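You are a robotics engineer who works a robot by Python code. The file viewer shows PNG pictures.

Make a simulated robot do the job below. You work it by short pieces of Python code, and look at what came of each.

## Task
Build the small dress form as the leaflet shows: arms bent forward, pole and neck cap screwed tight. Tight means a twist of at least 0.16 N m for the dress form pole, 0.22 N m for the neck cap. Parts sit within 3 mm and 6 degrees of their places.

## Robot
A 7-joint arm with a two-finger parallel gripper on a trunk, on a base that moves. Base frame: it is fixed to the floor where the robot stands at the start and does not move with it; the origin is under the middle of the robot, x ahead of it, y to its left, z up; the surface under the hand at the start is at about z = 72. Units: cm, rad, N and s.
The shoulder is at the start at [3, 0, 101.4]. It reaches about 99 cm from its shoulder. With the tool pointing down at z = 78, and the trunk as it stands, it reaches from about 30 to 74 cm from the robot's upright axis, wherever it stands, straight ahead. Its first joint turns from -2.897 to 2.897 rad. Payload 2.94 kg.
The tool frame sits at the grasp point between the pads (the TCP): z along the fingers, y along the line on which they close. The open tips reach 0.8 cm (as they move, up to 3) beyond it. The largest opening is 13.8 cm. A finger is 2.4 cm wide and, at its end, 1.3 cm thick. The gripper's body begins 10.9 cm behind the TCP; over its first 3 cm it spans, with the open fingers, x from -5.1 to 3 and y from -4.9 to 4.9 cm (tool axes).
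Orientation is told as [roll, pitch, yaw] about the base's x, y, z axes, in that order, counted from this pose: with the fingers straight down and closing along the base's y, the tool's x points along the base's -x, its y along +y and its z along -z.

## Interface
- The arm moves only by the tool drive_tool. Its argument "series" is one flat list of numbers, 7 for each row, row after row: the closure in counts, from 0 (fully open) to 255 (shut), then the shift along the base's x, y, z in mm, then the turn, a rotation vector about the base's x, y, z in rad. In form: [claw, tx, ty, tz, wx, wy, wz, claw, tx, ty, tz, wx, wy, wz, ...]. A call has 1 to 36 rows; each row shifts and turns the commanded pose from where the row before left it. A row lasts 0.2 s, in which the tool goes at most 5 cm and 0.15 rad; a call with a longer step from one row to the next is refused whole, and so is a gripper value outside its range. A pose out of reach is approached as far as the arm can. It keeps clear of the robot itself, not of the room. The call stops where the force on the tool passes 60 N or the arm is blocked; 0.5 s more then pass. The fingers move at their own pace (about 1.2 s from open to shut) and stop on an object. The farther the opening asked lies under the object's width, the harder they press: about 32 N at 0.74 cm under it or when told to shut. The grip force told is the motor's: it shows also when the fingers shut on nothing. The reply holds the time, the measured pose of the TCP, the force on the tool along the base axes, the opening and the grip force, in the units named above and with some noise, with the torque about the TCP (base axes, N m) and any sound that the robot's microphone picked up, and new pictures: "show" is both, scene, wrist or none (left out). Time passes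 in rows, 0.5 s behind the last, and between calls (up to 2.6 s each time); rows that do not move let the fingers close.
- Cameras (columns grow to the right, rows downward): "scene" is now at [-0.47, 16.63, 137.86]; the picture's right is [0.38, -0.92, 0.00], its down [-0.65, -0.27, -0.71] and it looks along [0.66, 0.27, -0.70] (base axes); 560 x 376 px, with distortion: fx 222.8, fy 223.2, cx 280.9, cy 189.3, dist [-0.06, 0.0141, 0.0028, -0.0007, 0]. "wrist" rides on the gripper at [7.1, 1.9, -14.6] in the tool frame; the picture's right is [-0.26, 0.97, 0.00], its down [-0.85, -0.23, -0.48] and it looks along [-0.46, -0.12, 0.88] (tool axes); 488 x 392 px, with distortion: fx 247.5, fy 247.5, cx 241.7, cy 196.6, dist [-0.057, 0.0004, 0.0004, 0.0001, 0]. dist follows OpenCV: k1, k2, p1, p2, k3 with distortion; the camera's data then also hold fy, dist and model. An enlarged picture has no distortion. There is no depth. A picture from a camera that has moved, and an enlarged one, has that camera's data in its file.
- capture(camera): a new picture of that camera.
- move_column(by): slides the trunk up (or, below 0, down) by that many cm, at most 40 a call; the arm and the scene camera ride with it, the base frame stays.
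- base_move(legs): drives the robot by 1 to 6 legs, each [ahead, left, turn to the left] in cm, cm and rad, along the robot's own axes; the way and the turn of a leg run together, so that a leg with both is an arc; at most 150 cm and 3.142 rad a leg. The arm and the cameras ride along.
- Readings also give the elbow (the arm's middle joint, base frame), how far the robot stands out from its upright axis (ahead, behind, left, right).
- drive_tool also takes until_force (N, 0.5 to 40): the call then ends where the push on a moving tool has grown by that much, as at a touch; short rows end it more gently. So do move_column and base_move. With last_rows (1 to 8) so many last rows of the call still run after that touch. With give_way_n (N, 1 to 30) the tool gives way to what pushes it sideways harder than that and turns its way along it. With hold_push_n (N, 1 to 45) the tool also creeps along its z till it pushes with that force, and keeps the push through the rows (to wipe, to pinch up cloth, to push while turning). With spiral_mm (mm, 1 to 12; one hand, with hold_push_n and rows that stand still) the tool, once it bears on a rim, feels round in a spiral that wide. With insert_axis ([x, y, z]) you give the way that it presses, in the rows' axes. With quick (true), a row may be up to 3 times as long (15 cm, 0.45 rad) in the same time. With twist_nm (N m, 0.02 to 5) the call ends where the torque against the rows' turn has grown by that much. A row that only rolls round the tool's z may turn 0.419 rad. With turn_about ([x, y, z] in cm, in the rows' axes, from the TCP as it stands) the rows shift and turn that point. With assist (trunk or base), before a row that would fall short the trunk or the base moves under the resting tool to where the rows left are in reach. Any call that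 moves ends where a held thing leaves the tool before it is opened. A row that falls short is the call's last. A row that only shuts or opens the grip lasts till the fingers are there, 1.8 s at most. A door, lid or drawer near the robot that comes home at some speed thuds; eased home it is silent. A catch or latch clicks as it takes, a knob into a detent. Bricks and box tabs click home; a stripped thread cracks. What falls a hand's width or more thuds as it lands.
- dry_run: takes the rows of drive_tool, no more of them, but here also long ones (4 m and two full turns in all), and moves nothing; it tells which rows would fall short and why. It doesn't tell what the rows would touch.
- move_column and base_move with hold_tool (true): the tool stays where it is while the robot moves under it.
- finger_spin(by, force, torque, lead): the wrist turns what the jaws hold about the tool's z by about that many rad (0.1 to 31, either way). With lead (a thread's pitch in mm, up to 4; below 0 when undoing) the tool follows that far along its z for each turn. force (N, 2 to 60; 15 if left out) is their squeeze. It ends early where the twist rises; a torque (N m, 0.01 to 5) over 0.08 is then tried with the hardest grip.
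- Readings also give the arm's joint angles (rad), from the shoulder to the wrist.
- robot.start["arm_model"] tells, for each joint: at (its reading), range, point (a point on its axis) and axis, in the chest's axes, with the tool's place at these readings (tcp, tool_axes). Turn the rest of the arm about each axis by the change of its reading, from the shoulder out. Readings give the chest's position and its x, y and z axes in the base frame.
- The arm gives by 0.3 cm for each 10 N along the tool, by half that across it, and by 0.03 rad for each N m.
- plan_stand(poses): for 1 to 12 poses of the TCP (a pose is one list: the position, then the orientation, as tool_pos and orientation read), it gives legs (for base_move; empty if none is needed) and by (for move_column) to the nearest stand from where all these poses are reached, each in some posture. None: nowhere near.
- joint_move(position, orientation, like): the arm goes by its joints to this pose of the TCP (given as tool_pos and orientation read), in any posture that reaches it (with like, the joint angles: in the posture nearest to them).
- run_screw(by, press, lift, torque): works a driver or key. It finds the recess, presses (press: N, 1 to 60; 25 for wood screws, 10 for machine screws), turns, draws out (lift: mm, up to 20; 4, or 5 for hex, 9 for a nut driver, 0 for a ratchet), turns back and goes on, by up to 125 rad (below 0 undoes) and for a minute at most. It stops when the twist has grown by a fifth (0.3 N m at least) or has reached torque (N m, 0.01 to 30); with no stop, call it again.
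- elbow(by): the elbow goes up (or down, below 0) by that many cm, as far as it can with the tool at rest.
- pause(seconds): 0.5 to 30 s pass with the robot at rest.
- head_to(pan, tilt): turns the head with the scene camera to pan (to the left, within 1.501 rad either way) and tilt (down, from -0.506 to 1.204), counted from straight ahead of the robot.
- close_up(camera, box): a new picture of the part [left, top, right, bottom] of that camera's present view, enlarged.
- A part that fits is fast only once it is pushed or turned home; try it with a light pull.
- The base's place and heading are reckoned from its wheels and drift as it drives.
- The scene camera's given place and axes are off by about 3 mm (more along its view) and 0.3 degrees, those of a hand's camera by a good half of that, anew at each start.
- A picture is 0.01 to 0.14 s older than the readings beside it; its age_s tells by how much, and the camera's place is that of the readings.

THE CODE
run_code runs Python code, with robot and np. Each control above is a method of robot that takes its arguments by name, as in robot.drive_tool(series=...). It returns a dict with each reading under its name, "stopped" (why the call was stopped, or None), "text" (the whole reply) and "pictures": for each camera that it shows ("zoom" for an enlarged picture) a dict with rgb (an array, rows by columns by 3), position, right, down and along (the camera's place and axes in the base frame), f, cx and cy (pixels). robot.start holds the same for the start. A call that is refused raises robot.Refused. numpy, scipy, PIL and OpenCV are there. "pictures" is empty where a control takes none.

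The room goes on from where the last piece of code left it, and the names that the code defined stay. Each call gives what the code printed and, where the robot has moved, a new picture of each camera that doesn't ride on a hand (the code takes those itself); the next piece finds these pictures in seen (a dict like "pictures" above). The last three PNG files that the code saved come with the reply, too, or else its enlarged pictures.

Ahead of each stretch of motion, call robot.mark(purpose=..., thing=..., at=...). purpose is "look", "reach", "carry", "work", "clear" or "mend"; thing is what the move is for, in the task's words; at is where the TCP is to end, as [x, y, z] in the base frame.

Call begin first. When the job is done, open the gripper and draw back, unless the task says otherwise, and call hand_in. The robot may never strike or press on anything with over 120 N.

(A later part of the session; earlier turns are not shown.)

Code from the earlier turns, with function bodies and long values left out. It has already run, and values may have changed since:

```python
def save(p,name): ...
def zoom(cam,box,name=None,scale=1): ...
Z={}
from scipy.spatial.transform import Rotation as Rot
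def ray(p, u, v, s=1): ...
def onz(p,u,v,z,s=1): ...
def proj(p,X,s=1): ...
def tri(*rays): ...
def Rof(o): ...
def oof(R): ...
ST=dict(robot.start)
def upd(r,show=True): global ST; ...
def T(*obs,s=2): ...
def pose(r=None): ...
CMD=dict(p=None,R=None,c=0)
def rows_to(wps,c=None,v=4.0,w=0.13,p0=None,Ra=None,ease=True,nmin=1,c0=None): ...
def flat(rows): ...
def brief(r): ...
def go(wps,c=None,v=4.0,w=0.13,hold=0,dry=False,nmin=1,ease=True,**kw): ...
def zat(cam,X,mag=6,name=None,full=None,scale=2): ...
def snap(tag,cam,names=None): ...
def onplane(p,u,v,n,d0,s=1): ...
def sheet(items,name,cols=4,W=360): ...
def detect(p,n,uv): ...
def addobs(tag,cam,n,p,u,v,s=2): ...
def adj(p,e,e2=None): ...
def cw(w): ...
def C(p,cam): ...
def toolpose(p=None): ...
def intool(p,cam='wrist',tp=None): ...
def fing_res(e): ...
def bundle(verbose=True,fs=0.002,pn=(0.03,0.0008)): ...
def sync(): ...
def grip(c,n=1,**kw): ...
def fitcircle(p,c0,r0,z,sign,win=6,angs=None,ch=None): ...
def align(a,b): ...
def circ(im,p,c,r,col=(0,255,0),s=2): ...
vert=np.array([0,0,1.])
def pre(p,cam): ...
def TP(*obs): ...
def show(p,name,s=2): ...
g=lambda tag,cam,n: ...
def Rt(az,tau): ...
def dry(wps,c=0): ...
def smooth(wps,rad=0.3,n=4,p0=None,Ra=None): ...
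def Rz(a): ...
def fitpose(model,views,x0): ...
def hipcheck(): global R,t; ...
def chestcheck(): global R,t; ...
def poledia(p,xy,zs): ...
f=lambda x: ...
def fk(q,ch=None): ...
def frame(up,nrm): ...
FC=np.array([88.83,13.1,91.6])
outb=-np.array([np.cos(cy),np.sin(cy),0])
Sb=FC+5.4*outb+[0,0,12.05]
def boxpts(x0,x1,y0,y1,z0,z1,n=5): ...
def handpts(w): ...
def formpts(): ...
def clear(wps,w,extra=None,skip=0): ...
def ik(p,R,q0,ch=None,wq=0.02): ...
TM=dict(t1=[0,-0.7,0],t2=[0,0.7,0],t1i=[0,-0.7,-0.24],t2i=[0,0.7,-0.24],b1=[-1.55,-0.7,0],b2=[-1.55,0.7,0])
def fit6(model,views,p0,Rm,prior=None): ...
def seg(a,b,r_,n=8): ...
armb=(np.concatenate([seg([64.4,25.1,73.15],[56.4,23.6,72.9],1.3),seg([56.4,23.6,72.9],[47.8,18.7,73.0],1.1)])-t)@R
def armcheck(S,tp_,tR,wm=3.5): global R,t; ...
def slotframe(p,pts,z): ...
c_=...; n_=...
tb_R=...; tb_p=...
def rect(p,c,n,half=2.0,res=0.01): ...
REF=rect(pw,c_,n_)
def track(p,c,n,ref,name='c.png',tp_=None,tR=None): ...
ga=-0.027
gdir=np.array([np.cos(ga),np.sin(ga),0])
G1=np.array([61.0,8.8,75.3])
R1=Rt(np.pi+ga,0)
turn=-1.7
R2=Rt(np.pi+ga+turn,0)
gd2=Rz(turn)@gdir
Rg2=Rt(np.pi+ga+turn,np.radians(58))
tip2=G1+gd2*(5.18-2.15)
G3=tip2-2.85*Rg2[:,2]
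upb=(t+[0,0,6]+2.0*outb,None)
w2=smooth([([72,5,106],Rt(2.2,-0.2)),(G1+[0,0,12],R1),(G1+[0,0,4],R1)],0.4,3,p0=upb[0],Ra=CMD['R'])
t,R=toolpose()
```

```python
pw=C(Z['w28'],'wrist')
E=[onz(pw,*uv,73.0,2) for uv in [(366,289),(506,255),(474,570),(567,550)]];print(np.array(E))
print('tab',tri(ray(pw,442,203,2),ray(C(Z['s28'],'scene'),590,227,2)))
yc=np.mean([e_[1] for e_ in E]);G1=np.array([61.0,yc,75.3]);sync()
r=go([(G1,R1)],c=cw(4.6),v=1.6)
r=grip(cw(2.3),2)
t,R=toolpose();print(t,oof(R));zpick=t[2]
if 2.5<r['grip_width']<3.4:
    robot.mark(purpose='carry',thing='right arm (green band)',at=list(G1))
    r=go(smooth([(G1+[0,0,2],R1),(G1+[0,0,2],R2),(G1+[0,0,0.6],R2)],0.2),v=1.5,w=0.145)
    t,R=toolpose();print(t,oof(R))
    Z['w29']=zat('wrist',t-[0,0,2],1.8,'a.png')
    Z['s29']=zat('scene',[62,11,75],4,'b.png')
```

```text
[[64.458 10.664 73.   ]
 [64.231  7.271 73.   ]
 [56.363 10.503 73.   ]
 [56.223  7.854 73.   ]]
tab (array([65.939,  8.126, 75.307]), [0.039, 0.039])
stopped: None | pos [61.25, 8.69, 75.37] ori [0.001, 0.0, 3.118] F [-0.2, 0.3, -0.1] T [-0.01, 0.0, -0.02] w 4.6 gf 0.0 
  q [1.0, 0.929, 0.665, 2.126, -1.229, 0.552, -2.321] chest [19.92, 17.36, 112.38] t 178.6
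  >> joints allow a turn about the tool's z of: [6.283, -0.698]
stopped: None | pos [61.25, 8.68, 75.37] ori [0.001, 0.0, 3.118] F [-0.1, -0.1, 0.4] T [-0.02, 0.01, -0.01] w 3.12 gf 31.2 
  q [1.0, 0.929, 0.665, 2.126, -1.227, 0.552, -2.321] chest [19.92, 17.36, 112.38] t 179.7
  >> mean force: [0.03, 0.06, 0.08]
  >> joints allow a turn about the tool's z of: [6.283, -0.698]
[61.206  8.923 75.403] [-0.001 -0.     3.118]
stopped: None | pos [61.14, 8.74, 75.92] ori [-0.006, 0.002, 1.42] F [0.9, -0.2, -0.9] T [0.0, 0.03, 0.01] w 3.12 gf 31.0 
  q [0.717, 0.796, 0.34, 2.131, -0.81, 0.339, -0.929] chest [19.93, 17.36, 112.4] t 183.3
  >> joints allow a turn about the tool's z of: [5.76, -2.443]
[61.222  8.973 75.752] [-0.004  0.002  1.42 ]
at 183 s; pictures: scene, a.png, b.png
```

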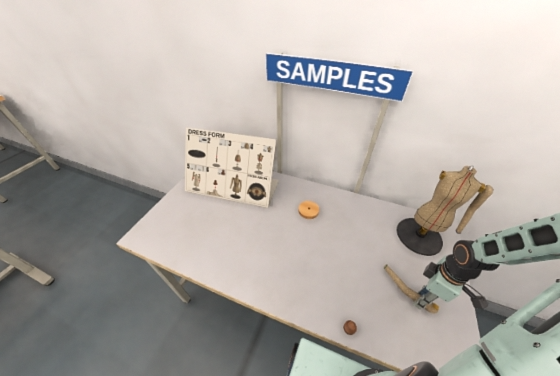

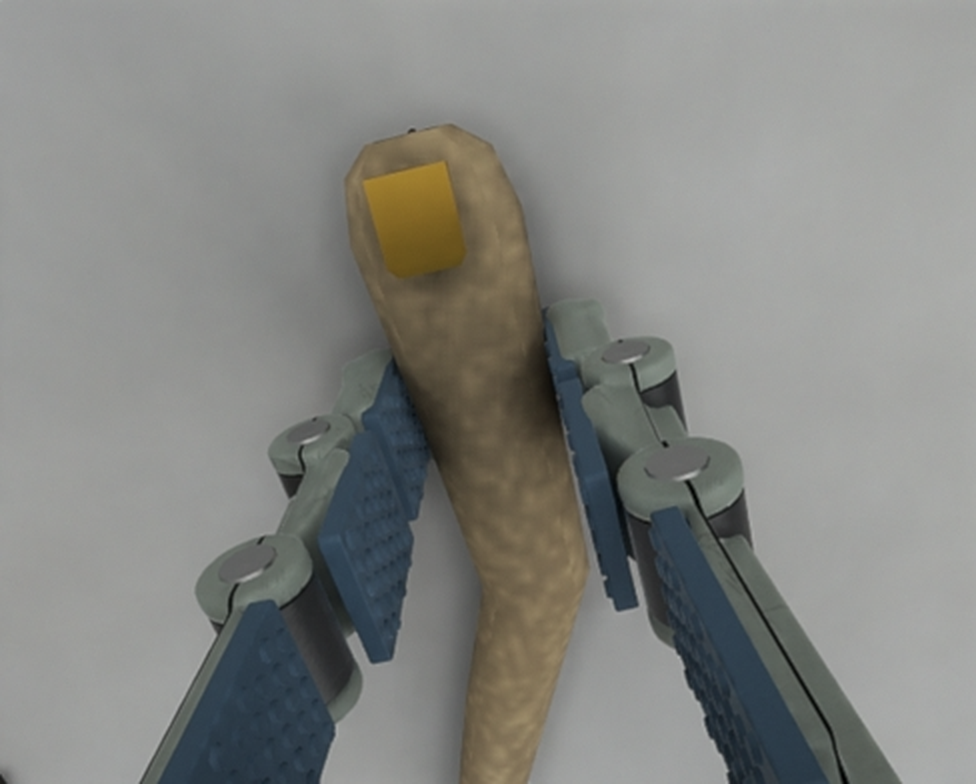

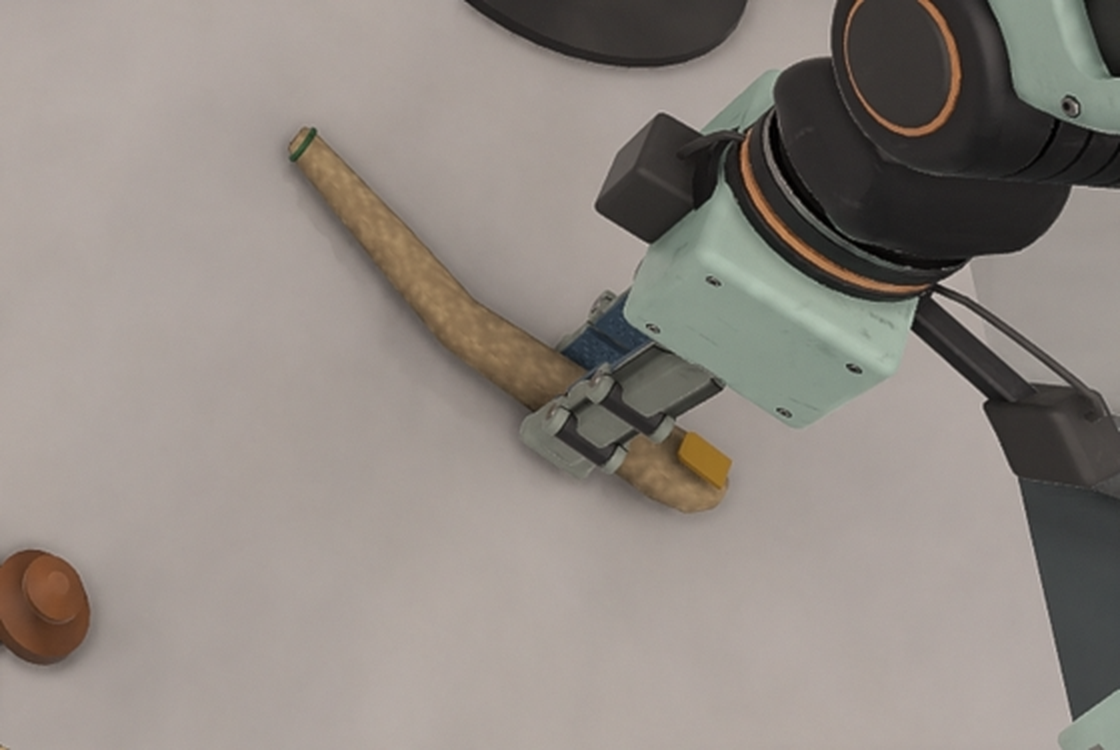

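```python
sync()
r=go([(t+[0,0,-0.5],None)],v=0.2,ease=False,until_force=2.5)
r=grip(cw(5.0))
t,R=toolpose();print(t,oof(R))
Z['w30']=zat('wrist',t-[0,0,2],1.8,'a.png')
Z['s30']=zat('scene',[60.5,5,75],8,'b.png')
```

```text
stopped: None | pos [61.14, 8.86, 75.42] ori [-0.006, 0.002, 1.422] F [-0.3, -0.7, -1.5] T [0.01, -0.01, 0.01] w 3.12 gf 31.0 
  q [0.707, 0.806, 0.328, 2.129, -0.819, 0.328, -0.922] chest [19.93, 17.36, 112.4] t 184.3
  >> joints allow a turn about the tool's z of: [5.76, -2.443]
stopped: None | pos [61.14, 8.86, 75.42] ori [-0.004, 0.002, 1.42] F [1.0, 0.1, 0.8] T [0.0, -0.01, -0.02] w 4.97 gf 0.1 
  q [0.705, 0.806, 0.328, 2.129, -0.819, 0.328, -0.922] chest [19.92, 17.36, 112.4] t 185.1
  >> mean force: [0.22, 0.02, 0.38]
  >> joints allow a turn about the tool's z of: [5.76, -2.443]
[61.207  8.913 75.435] [-0.003  0.003  1.42 ]
at 185 s; pictures: scene, a.png, b.png
```

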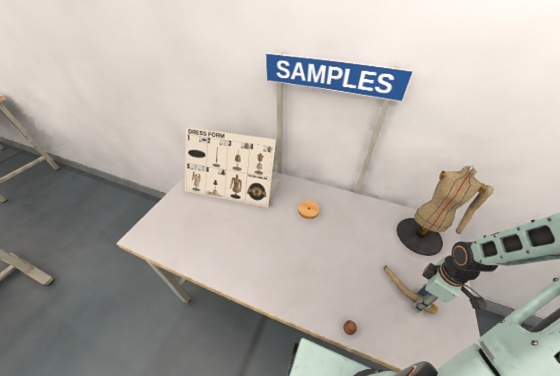

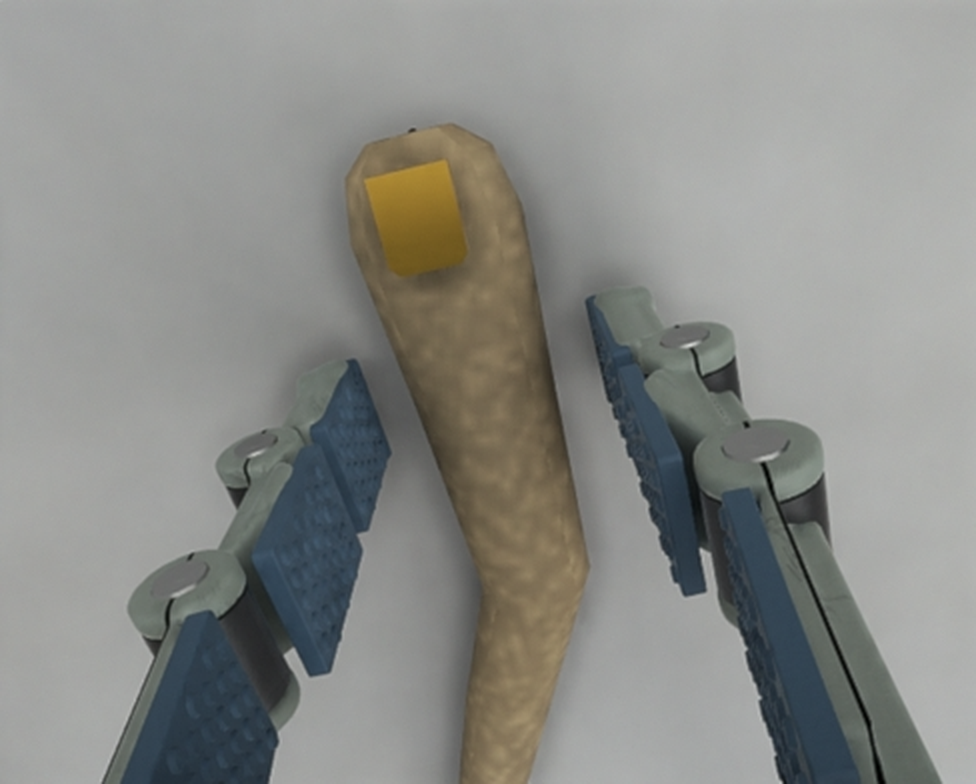

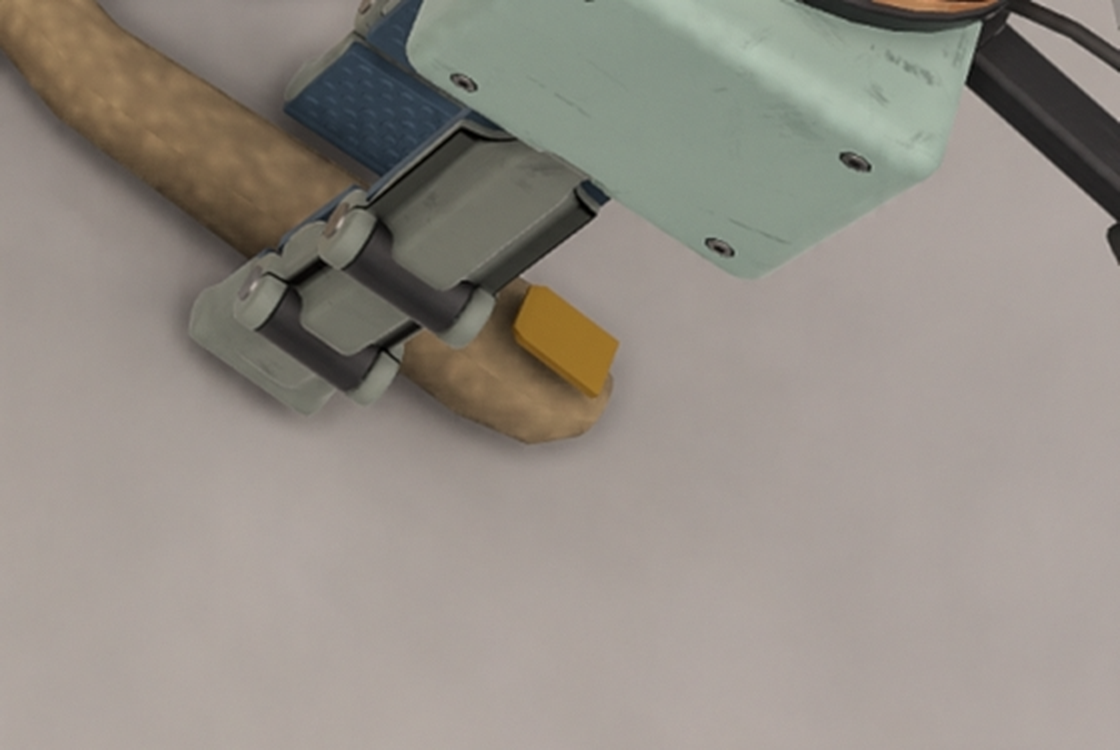

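```python
pw=C(Z['w30'],'wrist');ps=C(Z['s30'],'scene')
a_=tri(ray(pw,366,179,2),ray(ps,620,343,2));b_=tri(ray(pw,447,160,2),ray(ps,598,394,2));print(a_,b_)
E=[onz(pw,*uv,73.1,2) for uv in [(352,252),(522,212),(482,590),(590,567)]]
gd2=(E[0]+E[1]-E[2]-E[3]);gd2/=np.linalg.norm(gd2);ga2=np.arctan2(gd2[1],gd2[0]);print(ga2,(E[0]+E[1])/2)
te=(onz(pw,366,179,75.15,2)+onz(pw,447,160,75.15,2))/2;print(te)
Rg2=Rt(np.pi+ga2,np.radians(57.5));G3=te-Rg2@[-0.33,0,0.08];print(G3,G3+2.85*Rg2[:,2])
sync()
way=smooth([(t+1.5*gd2+[0,0,1.2],Rt(np.pi+ga2,0.3)),(G3+[0,0,1.0],Rg2)],0.3)
clear(way+[(G3,Rg2)],5);dry(way+[(G3,Rg2)])
robot.mark(purpose='reach',thing='right arm (green band)',at=list(G3))
r=go(way,v=2,w=0.13)
t,R=toolpose();print(t,oof(R))
Z['w31']=zat('wrist',te-[0,0,1],2.5,'a.png')
Z['s31']=zat('scene',te,8,'b.png')
```

```text
(array([61.006,  3.842, 75.251]), [0.064, 0.064]) (array([59.683,  4.11 , 75.244]), [0.057, 0.057])
-1.7321589896549738 [60.716  5.522 73.1  ]
[60.407  4.027 75.15 ]
[60.368  3.785 74.915] [60.754  6.157 73.383]
form [14.9 14.9 15.  15.1 15.2 15.3 15.4 15.5 15.6 15.7 15.9 16.  16.1 16.3 16.2] min 14.88 table min 0.46
every row is in reach
stopped: None | pos [60.29, 3.78, 76.02] ori [0.005, -1.004, 1.402] F [0.3, -0.1, -0.6] T [0.02, -0.01, -0.05] w 4.97 gf 0.1 
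  q [1.698, 1.562, 0.958, 1.599, -0.382, 1.073, -2.012] chest [19.92, 17.37, 112.4] t 187.6
  >> joints allow a turn about the tool's z of: [6.109, -1.396]
[60.285  3.894 76.086] [ 0.005 -1.003  1.403]
at 188 s; pictures: scene, a.png, b.png
```

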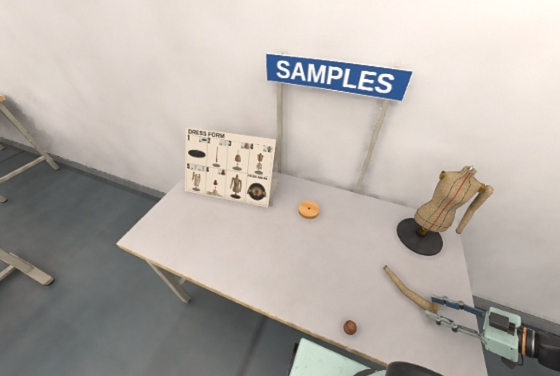

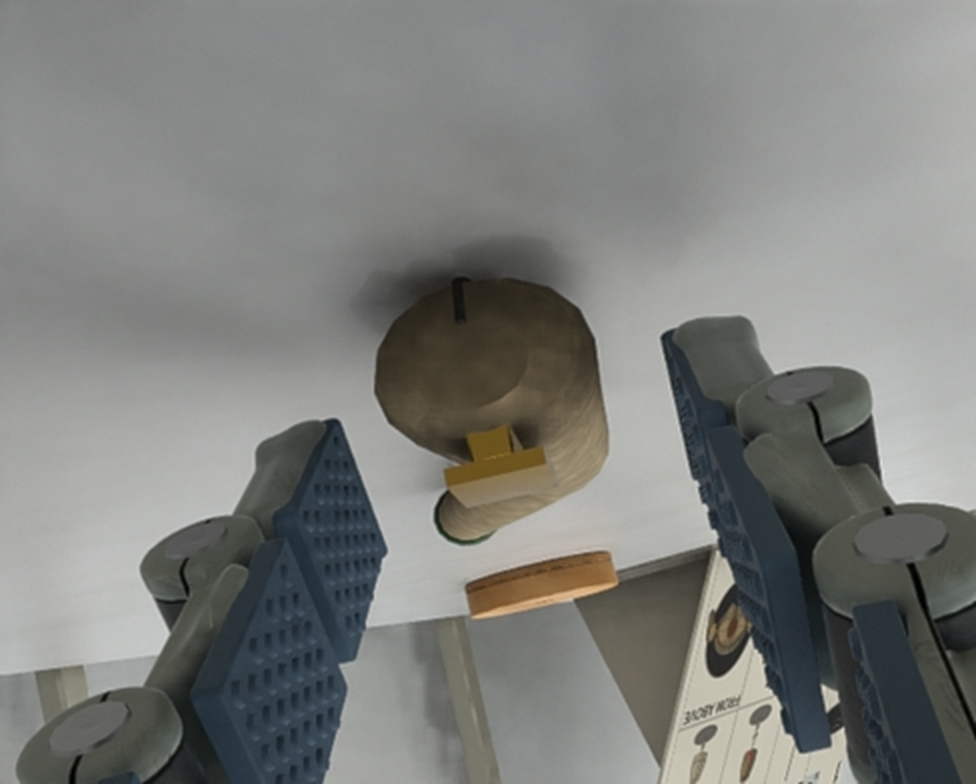

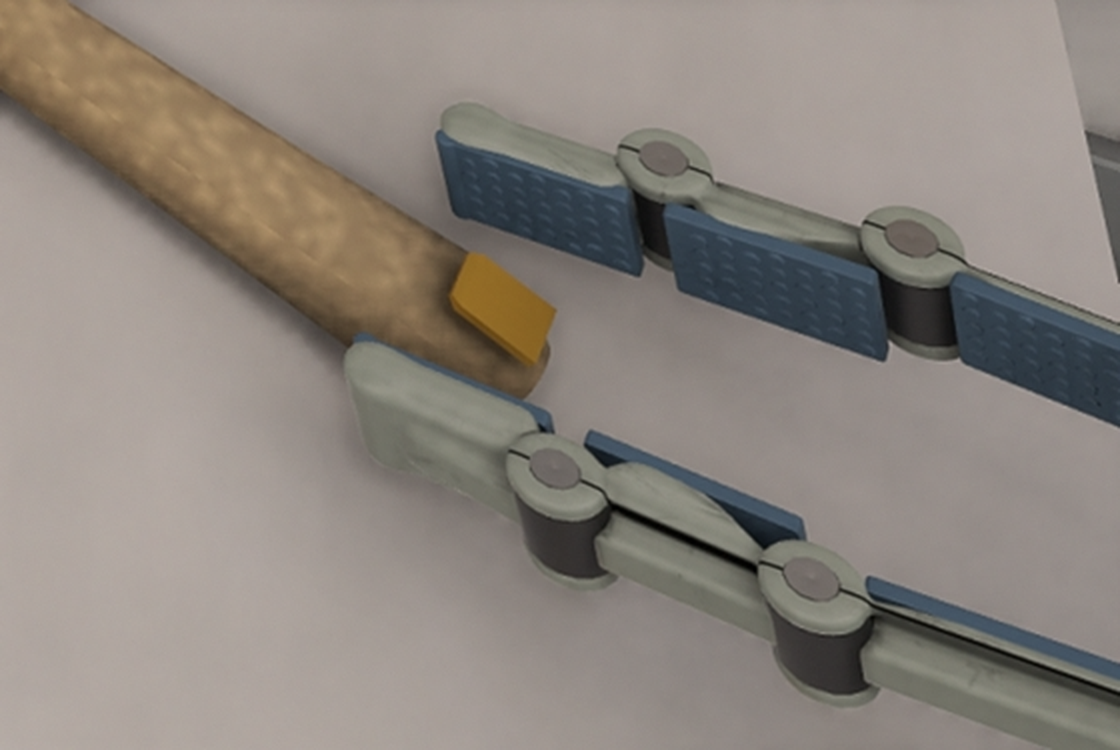

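```python
qw=intool(Z['w31']);qs=intool(Z['s31'],'scene')
print('pad',tri(ray(qw,340,420,2),ray(qs,455,215,2)),tri(ray(qw,387,551,2),ray(qs,436,139,2)))
a_=tri(ray(qw,546,462,2),ray(qs,534,360,2));b_=tri(ray(qw,447,487,2),ray(qs,557,309,2));print(a_,b_)
m=(a_[0]+b_[0])/2;d_=R@(m-[-0.32,0,0.08]);print(d_,ST['elbow'])
sync()
r=go([(t+d_,None)],c=cw(4.4),v=0.5,until_force=4)
t,R=toolpose();print(t,oof(R))
Z['w32']=zat('wrist',te-[0,0,1],3.5,'a.png')
Z['s32']=zat('scene',te,8,'b.png')
```

```text
pad (array([ 1.214, -2.421,  2.783]), [0.041, 0.041]) (array([-1.115, -2.456,  2.834]), [0.038, 0.038])
(array([0.673, 0.604, 0.541]), [0.028, 0.028]) (array([ 0.701, -0.76 ,  0.477]), [0.033, 0.033])
[ 0.045 -0.189 -1.08 ] [27.56, -18.06, 110.75]
stopped: None | pos [60.32, 3.61, 74.9] ori [0.003, -1.006, 1.403] F [-0.5, 0.3, 0.9] T [-0.01, -0.01, 0.0] w 4.36 gf 0.0 
  q [1.689, 1.583, 0.948, 1.573, -0.387, 1.077, -2.026] chest [19.92, 17.37, 112.4] t 188.7
  >> joints allow a turn about the tool's z of: [6.109, -1.396]
[60.524  3.663 74.919] [ 0.004 -1.004  1.404]
at 189 s; pictures: scene, a.png, b.png
```

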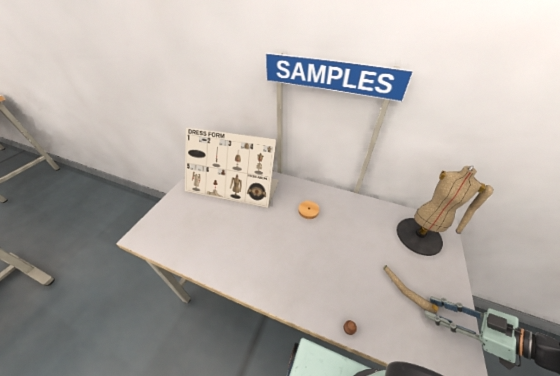

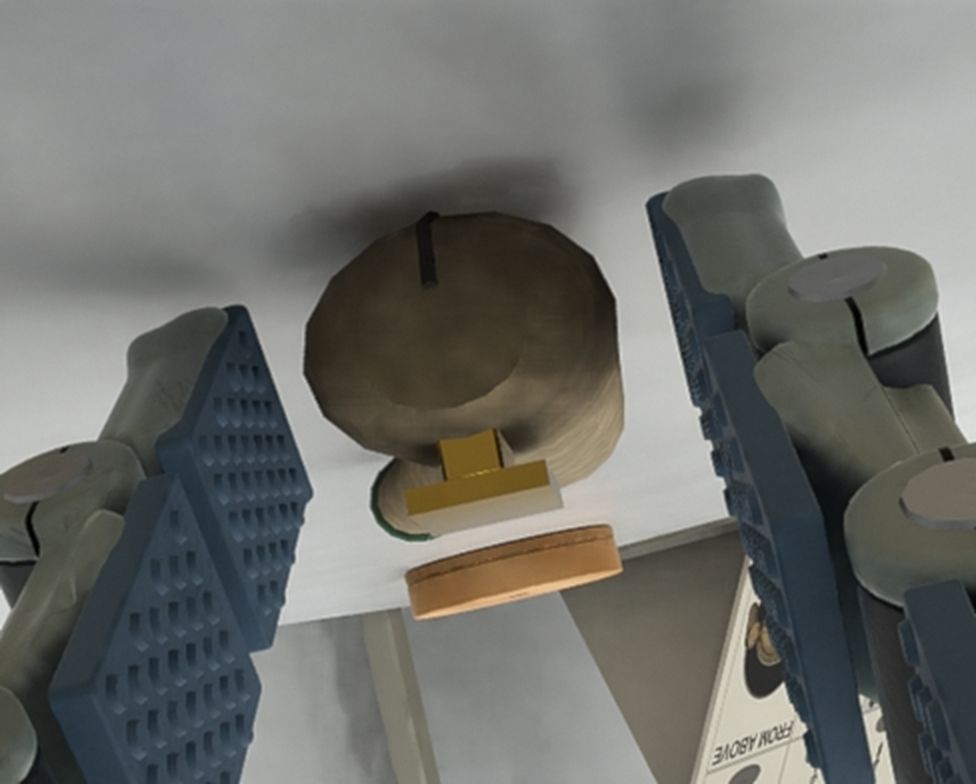

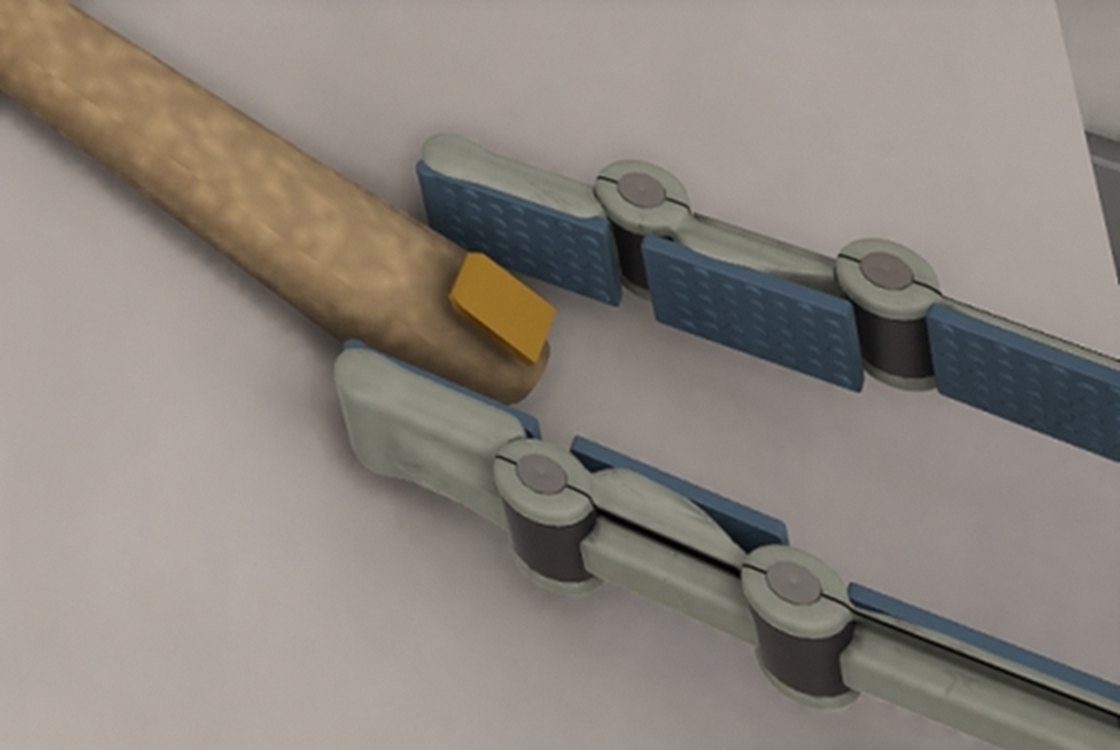

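```python
r=grip(cw(2.2),2)
t,R=toolpose();print(t,oof(R))
Z['w33']=zat('wrist',te-[0,0,0.5],6,'a.png')
Z['s33']=zat('scene',te,12,'b.png')
Z['s33f']=zat('scene',FC+[0,0,12],6,'c.png')
```

```text
stopped: None | pos [60.34, 3.62, 74.86] ori [0.003, -1.006, 1.403] F [0.4, -0.3, 0.4] T [-0.02, 0.0, 0.03] w 3.37 gf 31.9 
  q [1.689, 1.583, 0.948, 1.573, -0.387, 1.077, -2.026] chest [19.92, 17.36, 112.4] t 189.7
  >> mean force: [-0.18, -0.19, 0.05]
  >> joints allow a turn about the tool's z of: [6.109, -1.396]
[60.543  3.673 74.886] [ 0.004 -1.004  1.404]
at 190 s; pictures: scene, a.png, b.png, c.png
```

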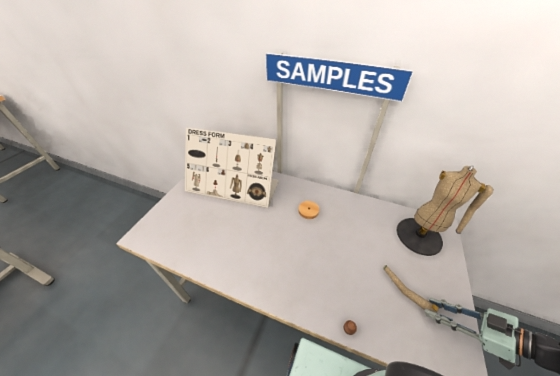

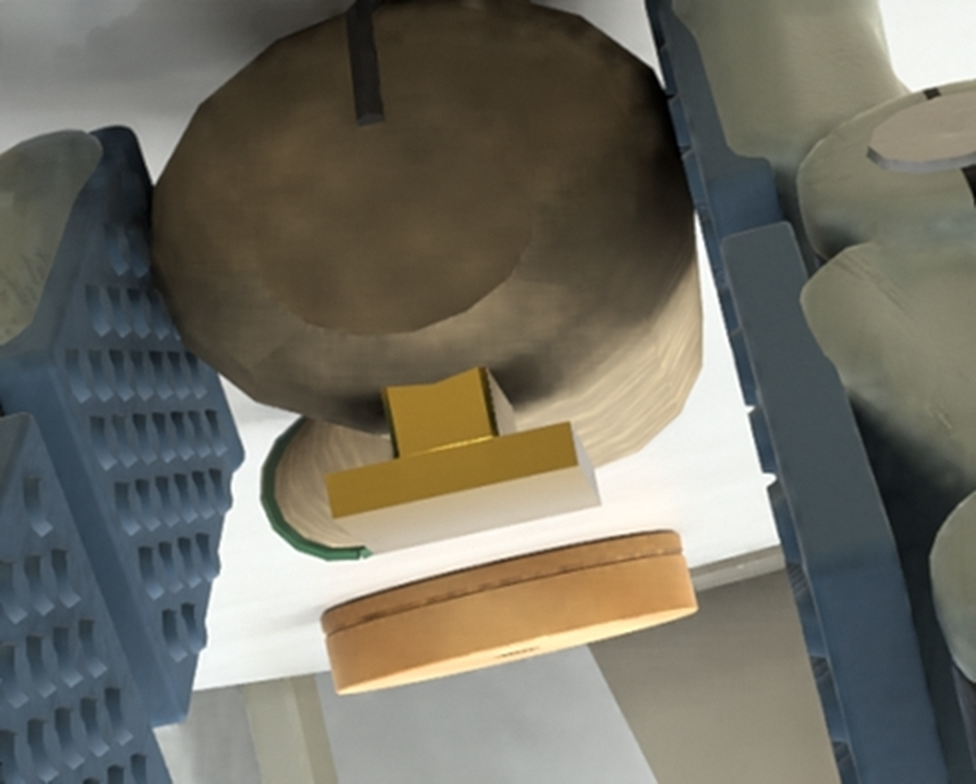

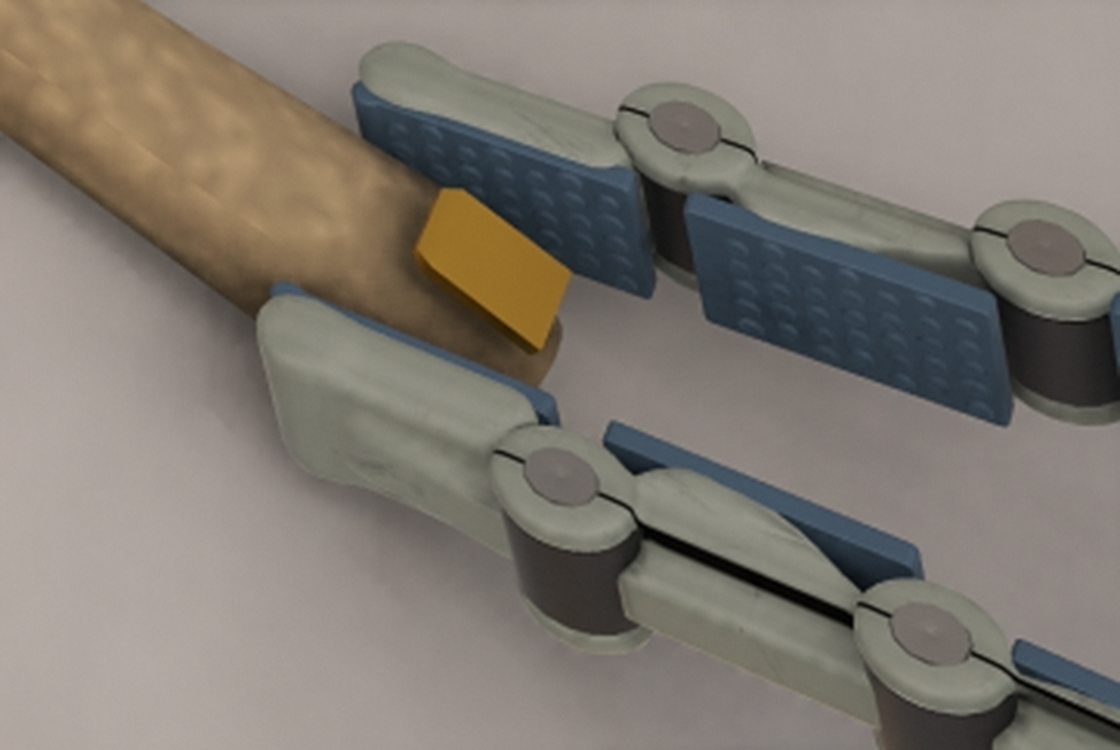

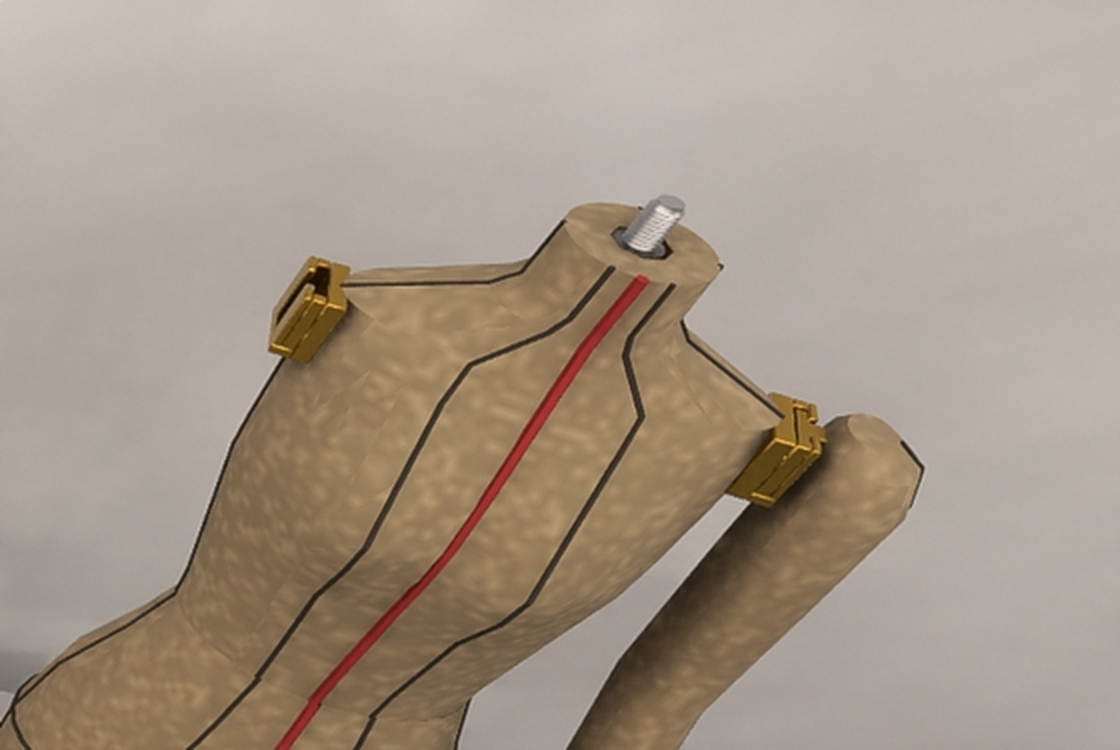

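```python
qw=intool(Z['w33']);qs=intool(Z['s33'],'scene')
tg_p,tg_R=fit6(TM,[(qw,dict(t1=(578,466),t2=(333,519),t1i=(570,421),t2i=(326,474),b1=(601,504),b2=(374,553)),2),(qs,dict(t1=(544,346),t2=(573,273),b1=(420,256),b2=(461,188)),2)],np.array([-0.3,0,0.1]),tb_R)
print(tg_p,(R@tg_R).T)
ps=C(Z['s33f'],'scene');A_,B_=onz(ps,345,286,103.8,2),onz(ps,781,417,103.8,2);print(A_,B_,np.arctan2(*(A_-B_)[[1,0]]))
gc=t+R@tg_p;u_=(R@tg_R)[:,0]*[1,1,0];s_=np.cross(vert,u_)
armg=(np.concatenate([seg(gc-1.35*u_-[0,0,2],gc-9.6*u_-0.4*s_-[0,0,2.3],1.3),seg(gc-9.6*u_-0.4*s_-[0,0,2.3],gc-19*u_+3*s_-[0,0,2.2],1.1)])-t)@R
outg=-outb;FC=np.array([88.7,13.05,91.7]);Sg=FC+5.52*outg+[0,0,12.05]
Ri=frame([0,0,1],-outg)@tg_R.T;Pi=Sg-Ri@tg_p;print(Pi,oof(Ri))
robot.mark(purpose='carry',thing='right arm (green band)',at=list(Pi))
r=upd(robot.move_column(by=10.5),False);brief(r);sync();t,R=toolpose()
way=smooth([([62,12,101],Rt(0.6,0.35)),([72,25,107],Rt(-0.7,-0.35)),([85,26,109],Rt(-1.45,-0.6)),(Pi+[0,0,3.3]+0.8*outg,Ri)],0.4,3)
clear(way,3.4);clear(way,3.4,armg)
rows,_,_=rows_to(way,v=4.0,w=0.14);d=robot.dry_run(series=flat(rows[:36]))['text'];print(len(rows),d)
```

```text
fit [-0.014  0.046 -0.11   0.024  0.035  0.05 ] sd [0.003 0.003 0.005 0.003 0.003 0.003] res 3.62
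[-0.314  0.046 -0.01 ] [[-0.198 -0.978 -0.06 ]
 [ 0.98  -0.197 -0.022]
 [ 0.009 -0.063  0.998]]
[ 88.466  18.201 103.8  ] [ 88.796   7.905 103.8  ] 1.6028661585256019
[ 88.417  18.823 103.924] [ 0.044  0.626 -1.488]
stopped: None | pos [60.46, 3.52, 85.28] ori [0.005, -1.004, 1.406] F [0.1, 0.1, -0.1] T [-0.02, 0.02, 0.0] w 3.37 gf 31.7 
  q [1.695, 1.599, 0.958, 1.567, -0.408, 1.08, -2.016] chest [20.0, 17.21, 123.16] t 191.4
form [20.3 20.3 20.3 20.3 20.4 20.5 20.5 20.2 19.8 19.5 19.1 18.9 18.6 18.3 18.  17.8 17.6 17.4 17.2 17.  16.9 16.7 16.6 16.5 16.4 16.2 15.7 15.3 14.9 14.4 14.
 13.5 13.  12.5 12.  11.6 11.  10.3  9.8  9.1  8.5  8.   7.5  7.   6.4  5.9  5.   3.4  1.9] min 1.91 table min 11.62
form [16.5 15.9 15.  14.2 13.4 12.6 11.9 11.2 10.5 10.   9.4  9.   8.7  8.4  8.2  8.   7.9  7.9  7.9  7.9  8.   8.1  8.3  8.5  8.7  9.   9.3  9.6 10.  10.4 10.8
 11.2 11.4 11.7 12.  12.3 12.2 12.  11.7 11.2 10.8 10.3  9.6  8.9  8.   6.9  5.1  3.2  1.3] min 1.34 table min 10.5
27 every row is in reach
at 191 s; pictures: scene
```

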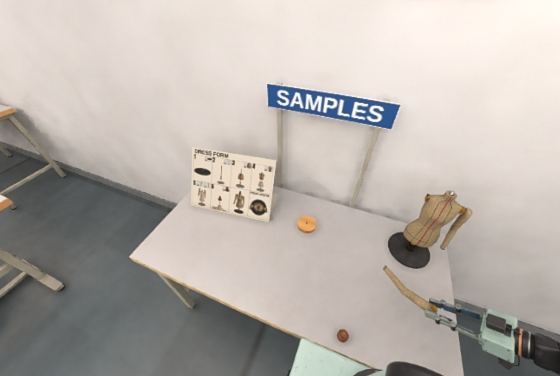

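```python
r=go(way,v=4.0,w=0.14,hold=2)
armcheck(Sg,tg_p,tg_R)
Z['wz']=zat('wrist',(Sg+t+R@tg_p)/2-[0,0,0.3],6.5,'c.png')
```

```text
stopped: None | pos [88.44, 19.56, 107.34] ori [0.053, 0.628, -1.481] F [0.0, 0.3, -0.9] T [-0.03, -0.02, -0.03] w 3.37 gf 31.8 
  q [0.503, 1.059, 0.244, 0.866, 0.414, 1.372, 1.204] chest [19.95, 17.25, 122.67] t 197.4
  >> mean force: [0.21, -0.35, -0.42]
  >> joints allow a turn about the tool's z of: [1.92, -4.538]
[ 88.408  19.674 107.292] [ 0.049  0.628 -1.485] tab [ 88.476  19.418 107.118] up [-0.004 -0.002  1.   ] n [ 0.04  -0.999 -0.002]
at 197 s; pictures: scene, a.png, b.png, c.png
```

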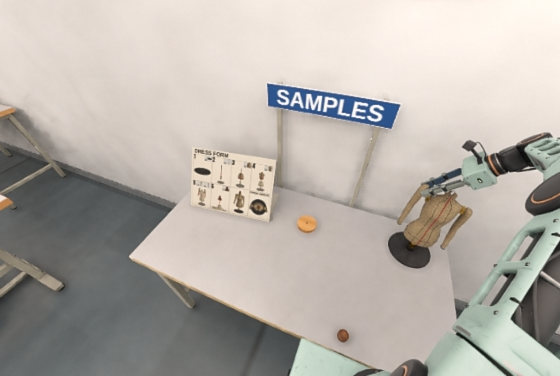

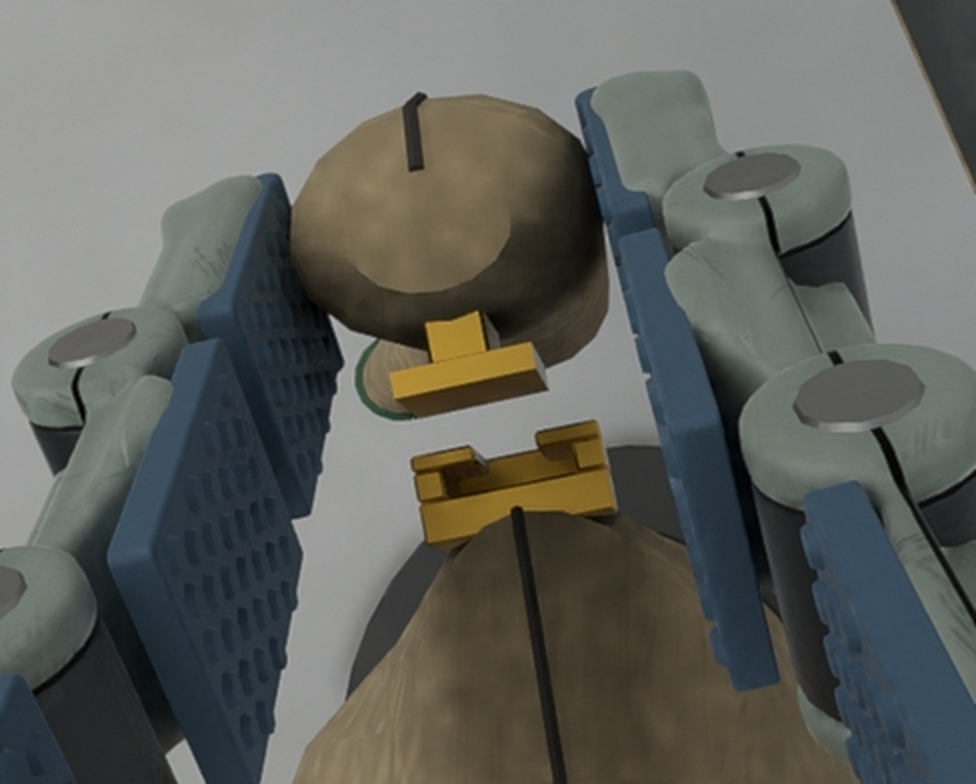

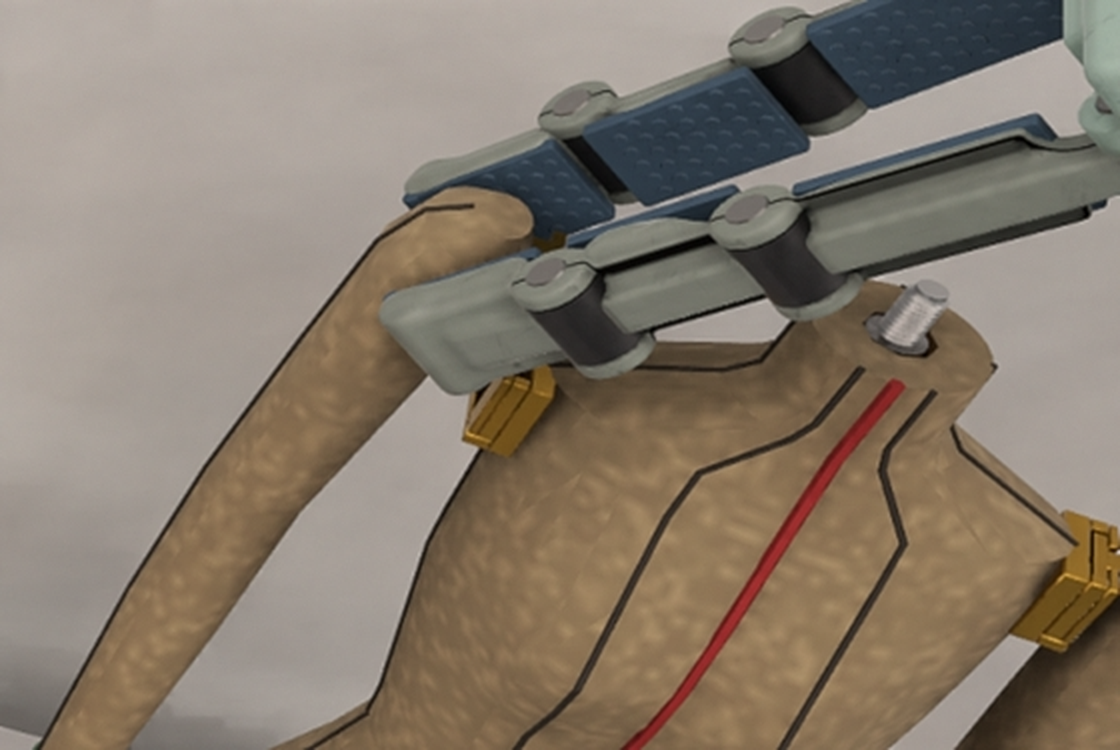

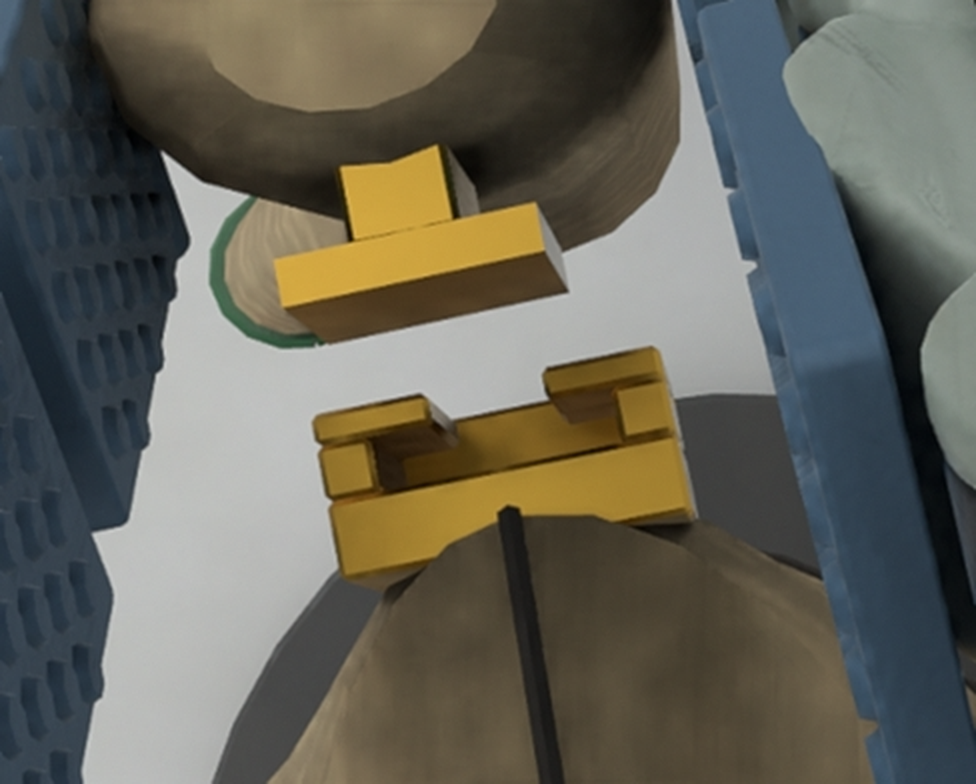

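```python
pz=C(Z['wz'],'wrist');pw=C(Z['wa'],'wrist')
print('seam',tri(ray(pz,510,511,2),ray(C(Z['sa'],'scene'),553,366,2)))
c_,n_=slotframe(pz,dict(o1=(312,416),o2=(659,346),i1=(340,580),i2=(692,515),c1=(371,439),c2=(381,492),c3=(614,391),c4=(624,444),l1=(432,427),l2=(547,402)),103.8)
tg_p,tg_R=fit6(TM,[(intool(Z['wz']),dict(t1=(545,252),t2=(282,309),t1i=(536,203),t2i=(275,260),b1=(569,292),b2=(326,344)),2)],tg_p,tg_R,prior=np.array([.05,.05,.05,.02,.02,.02]))
print(t+R@tg_p,(R@tg_R).T)
REF=rect(pw,c_,n_);w_=np.cross(n_,vert)
Ri=frame([0,0,1],n_)@tg_R.T;print('turn',Rot.from_matrix(Ri@R.T).as_rotvec())
```

```text
seam (array([ 88.473,  18.305, 103.793]), [0.126, 0.126])
{'o1': (-1.094, -0.373), 'o2': (1.08, -0.386), 'i1': (-1.102, 0.651), 'i2': (1.08, 0.663), 'c1': (-0.76, -0.163), 'c2': (-0.757, 0.169), 'c3': (0.759, -0.168), 'c4': (0.758, 0.162), 'l1': (-0.377, -0.164), 'l2': (0.345, -0.18)}
cavity centre [ 88.494  18.859 103.8  ] n [ 0.023 -1.    -0.   ]
fit [-0.045 -0.031  0.093 -0.001 -0.007  0.001] sd [0.016 0.005 0.032 0.003 0.003 0.003] res 0.79
[ 88.448  19.435 107.015] [[-0.005  0.005  1.   ]
 [-0.999 -0.038 -0.004]
 [ 0.038 -0.999  0.005]]
turn [ 0.005  0.005 -0.015]
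at 197 s; pictures: none, as the robot has not moved
```

```python
sync()
Rn=Rot.from_rotvec([0.002,0.002,-0.01]).as_matrix()@R
goal=c_+[0,0,0.45]-Rn@(tg_p+tg_R@[-1.7,0,-0.125]);d_=goal-t;print(d_)
r=go([(t+d_*[0.9,0.95,1],Rn)],v=0.5)
armcheck(Sg,tg_p,tg_R,5)
c2,e=track(C(Z['wa'],'wrist'),c_,n_,REF,tp_=tg_p,tR=tg_R)
```

```text
[ 0.049 -0.696 -1.064]
stopped: None | pos [88.43, 18.93, 106.35] ori [0.041, 0.622, -1.495] F [0.5, -0.4, -0.4] T [0.0, 0.03, 0.03] w 3.37 gf 32.2 
  q [0.504, 1.079, 0.237, 0.857, 0.412, 1.368, 1.204] chest [19.95, 17.24, 122.67] t 198.6
  >> joints allow a turn about the tool's z of: [1.92, -4.538]
[ 88.462  19.031 106.318] [ 0.041  0.624 -1.497] tab [ 88.498  18.789 106.042] up [0.001 0.009 1.   ] n [ 0.031 -0.999  0.009]
match 0.73 slot [ 88.504  18.869 103.8  ] tab bottom - slot: across 0.011 inward -0.029 up 0.541 yaw 0.007
at 199 s; pictures: scene, a.png, b.png, c.png
```

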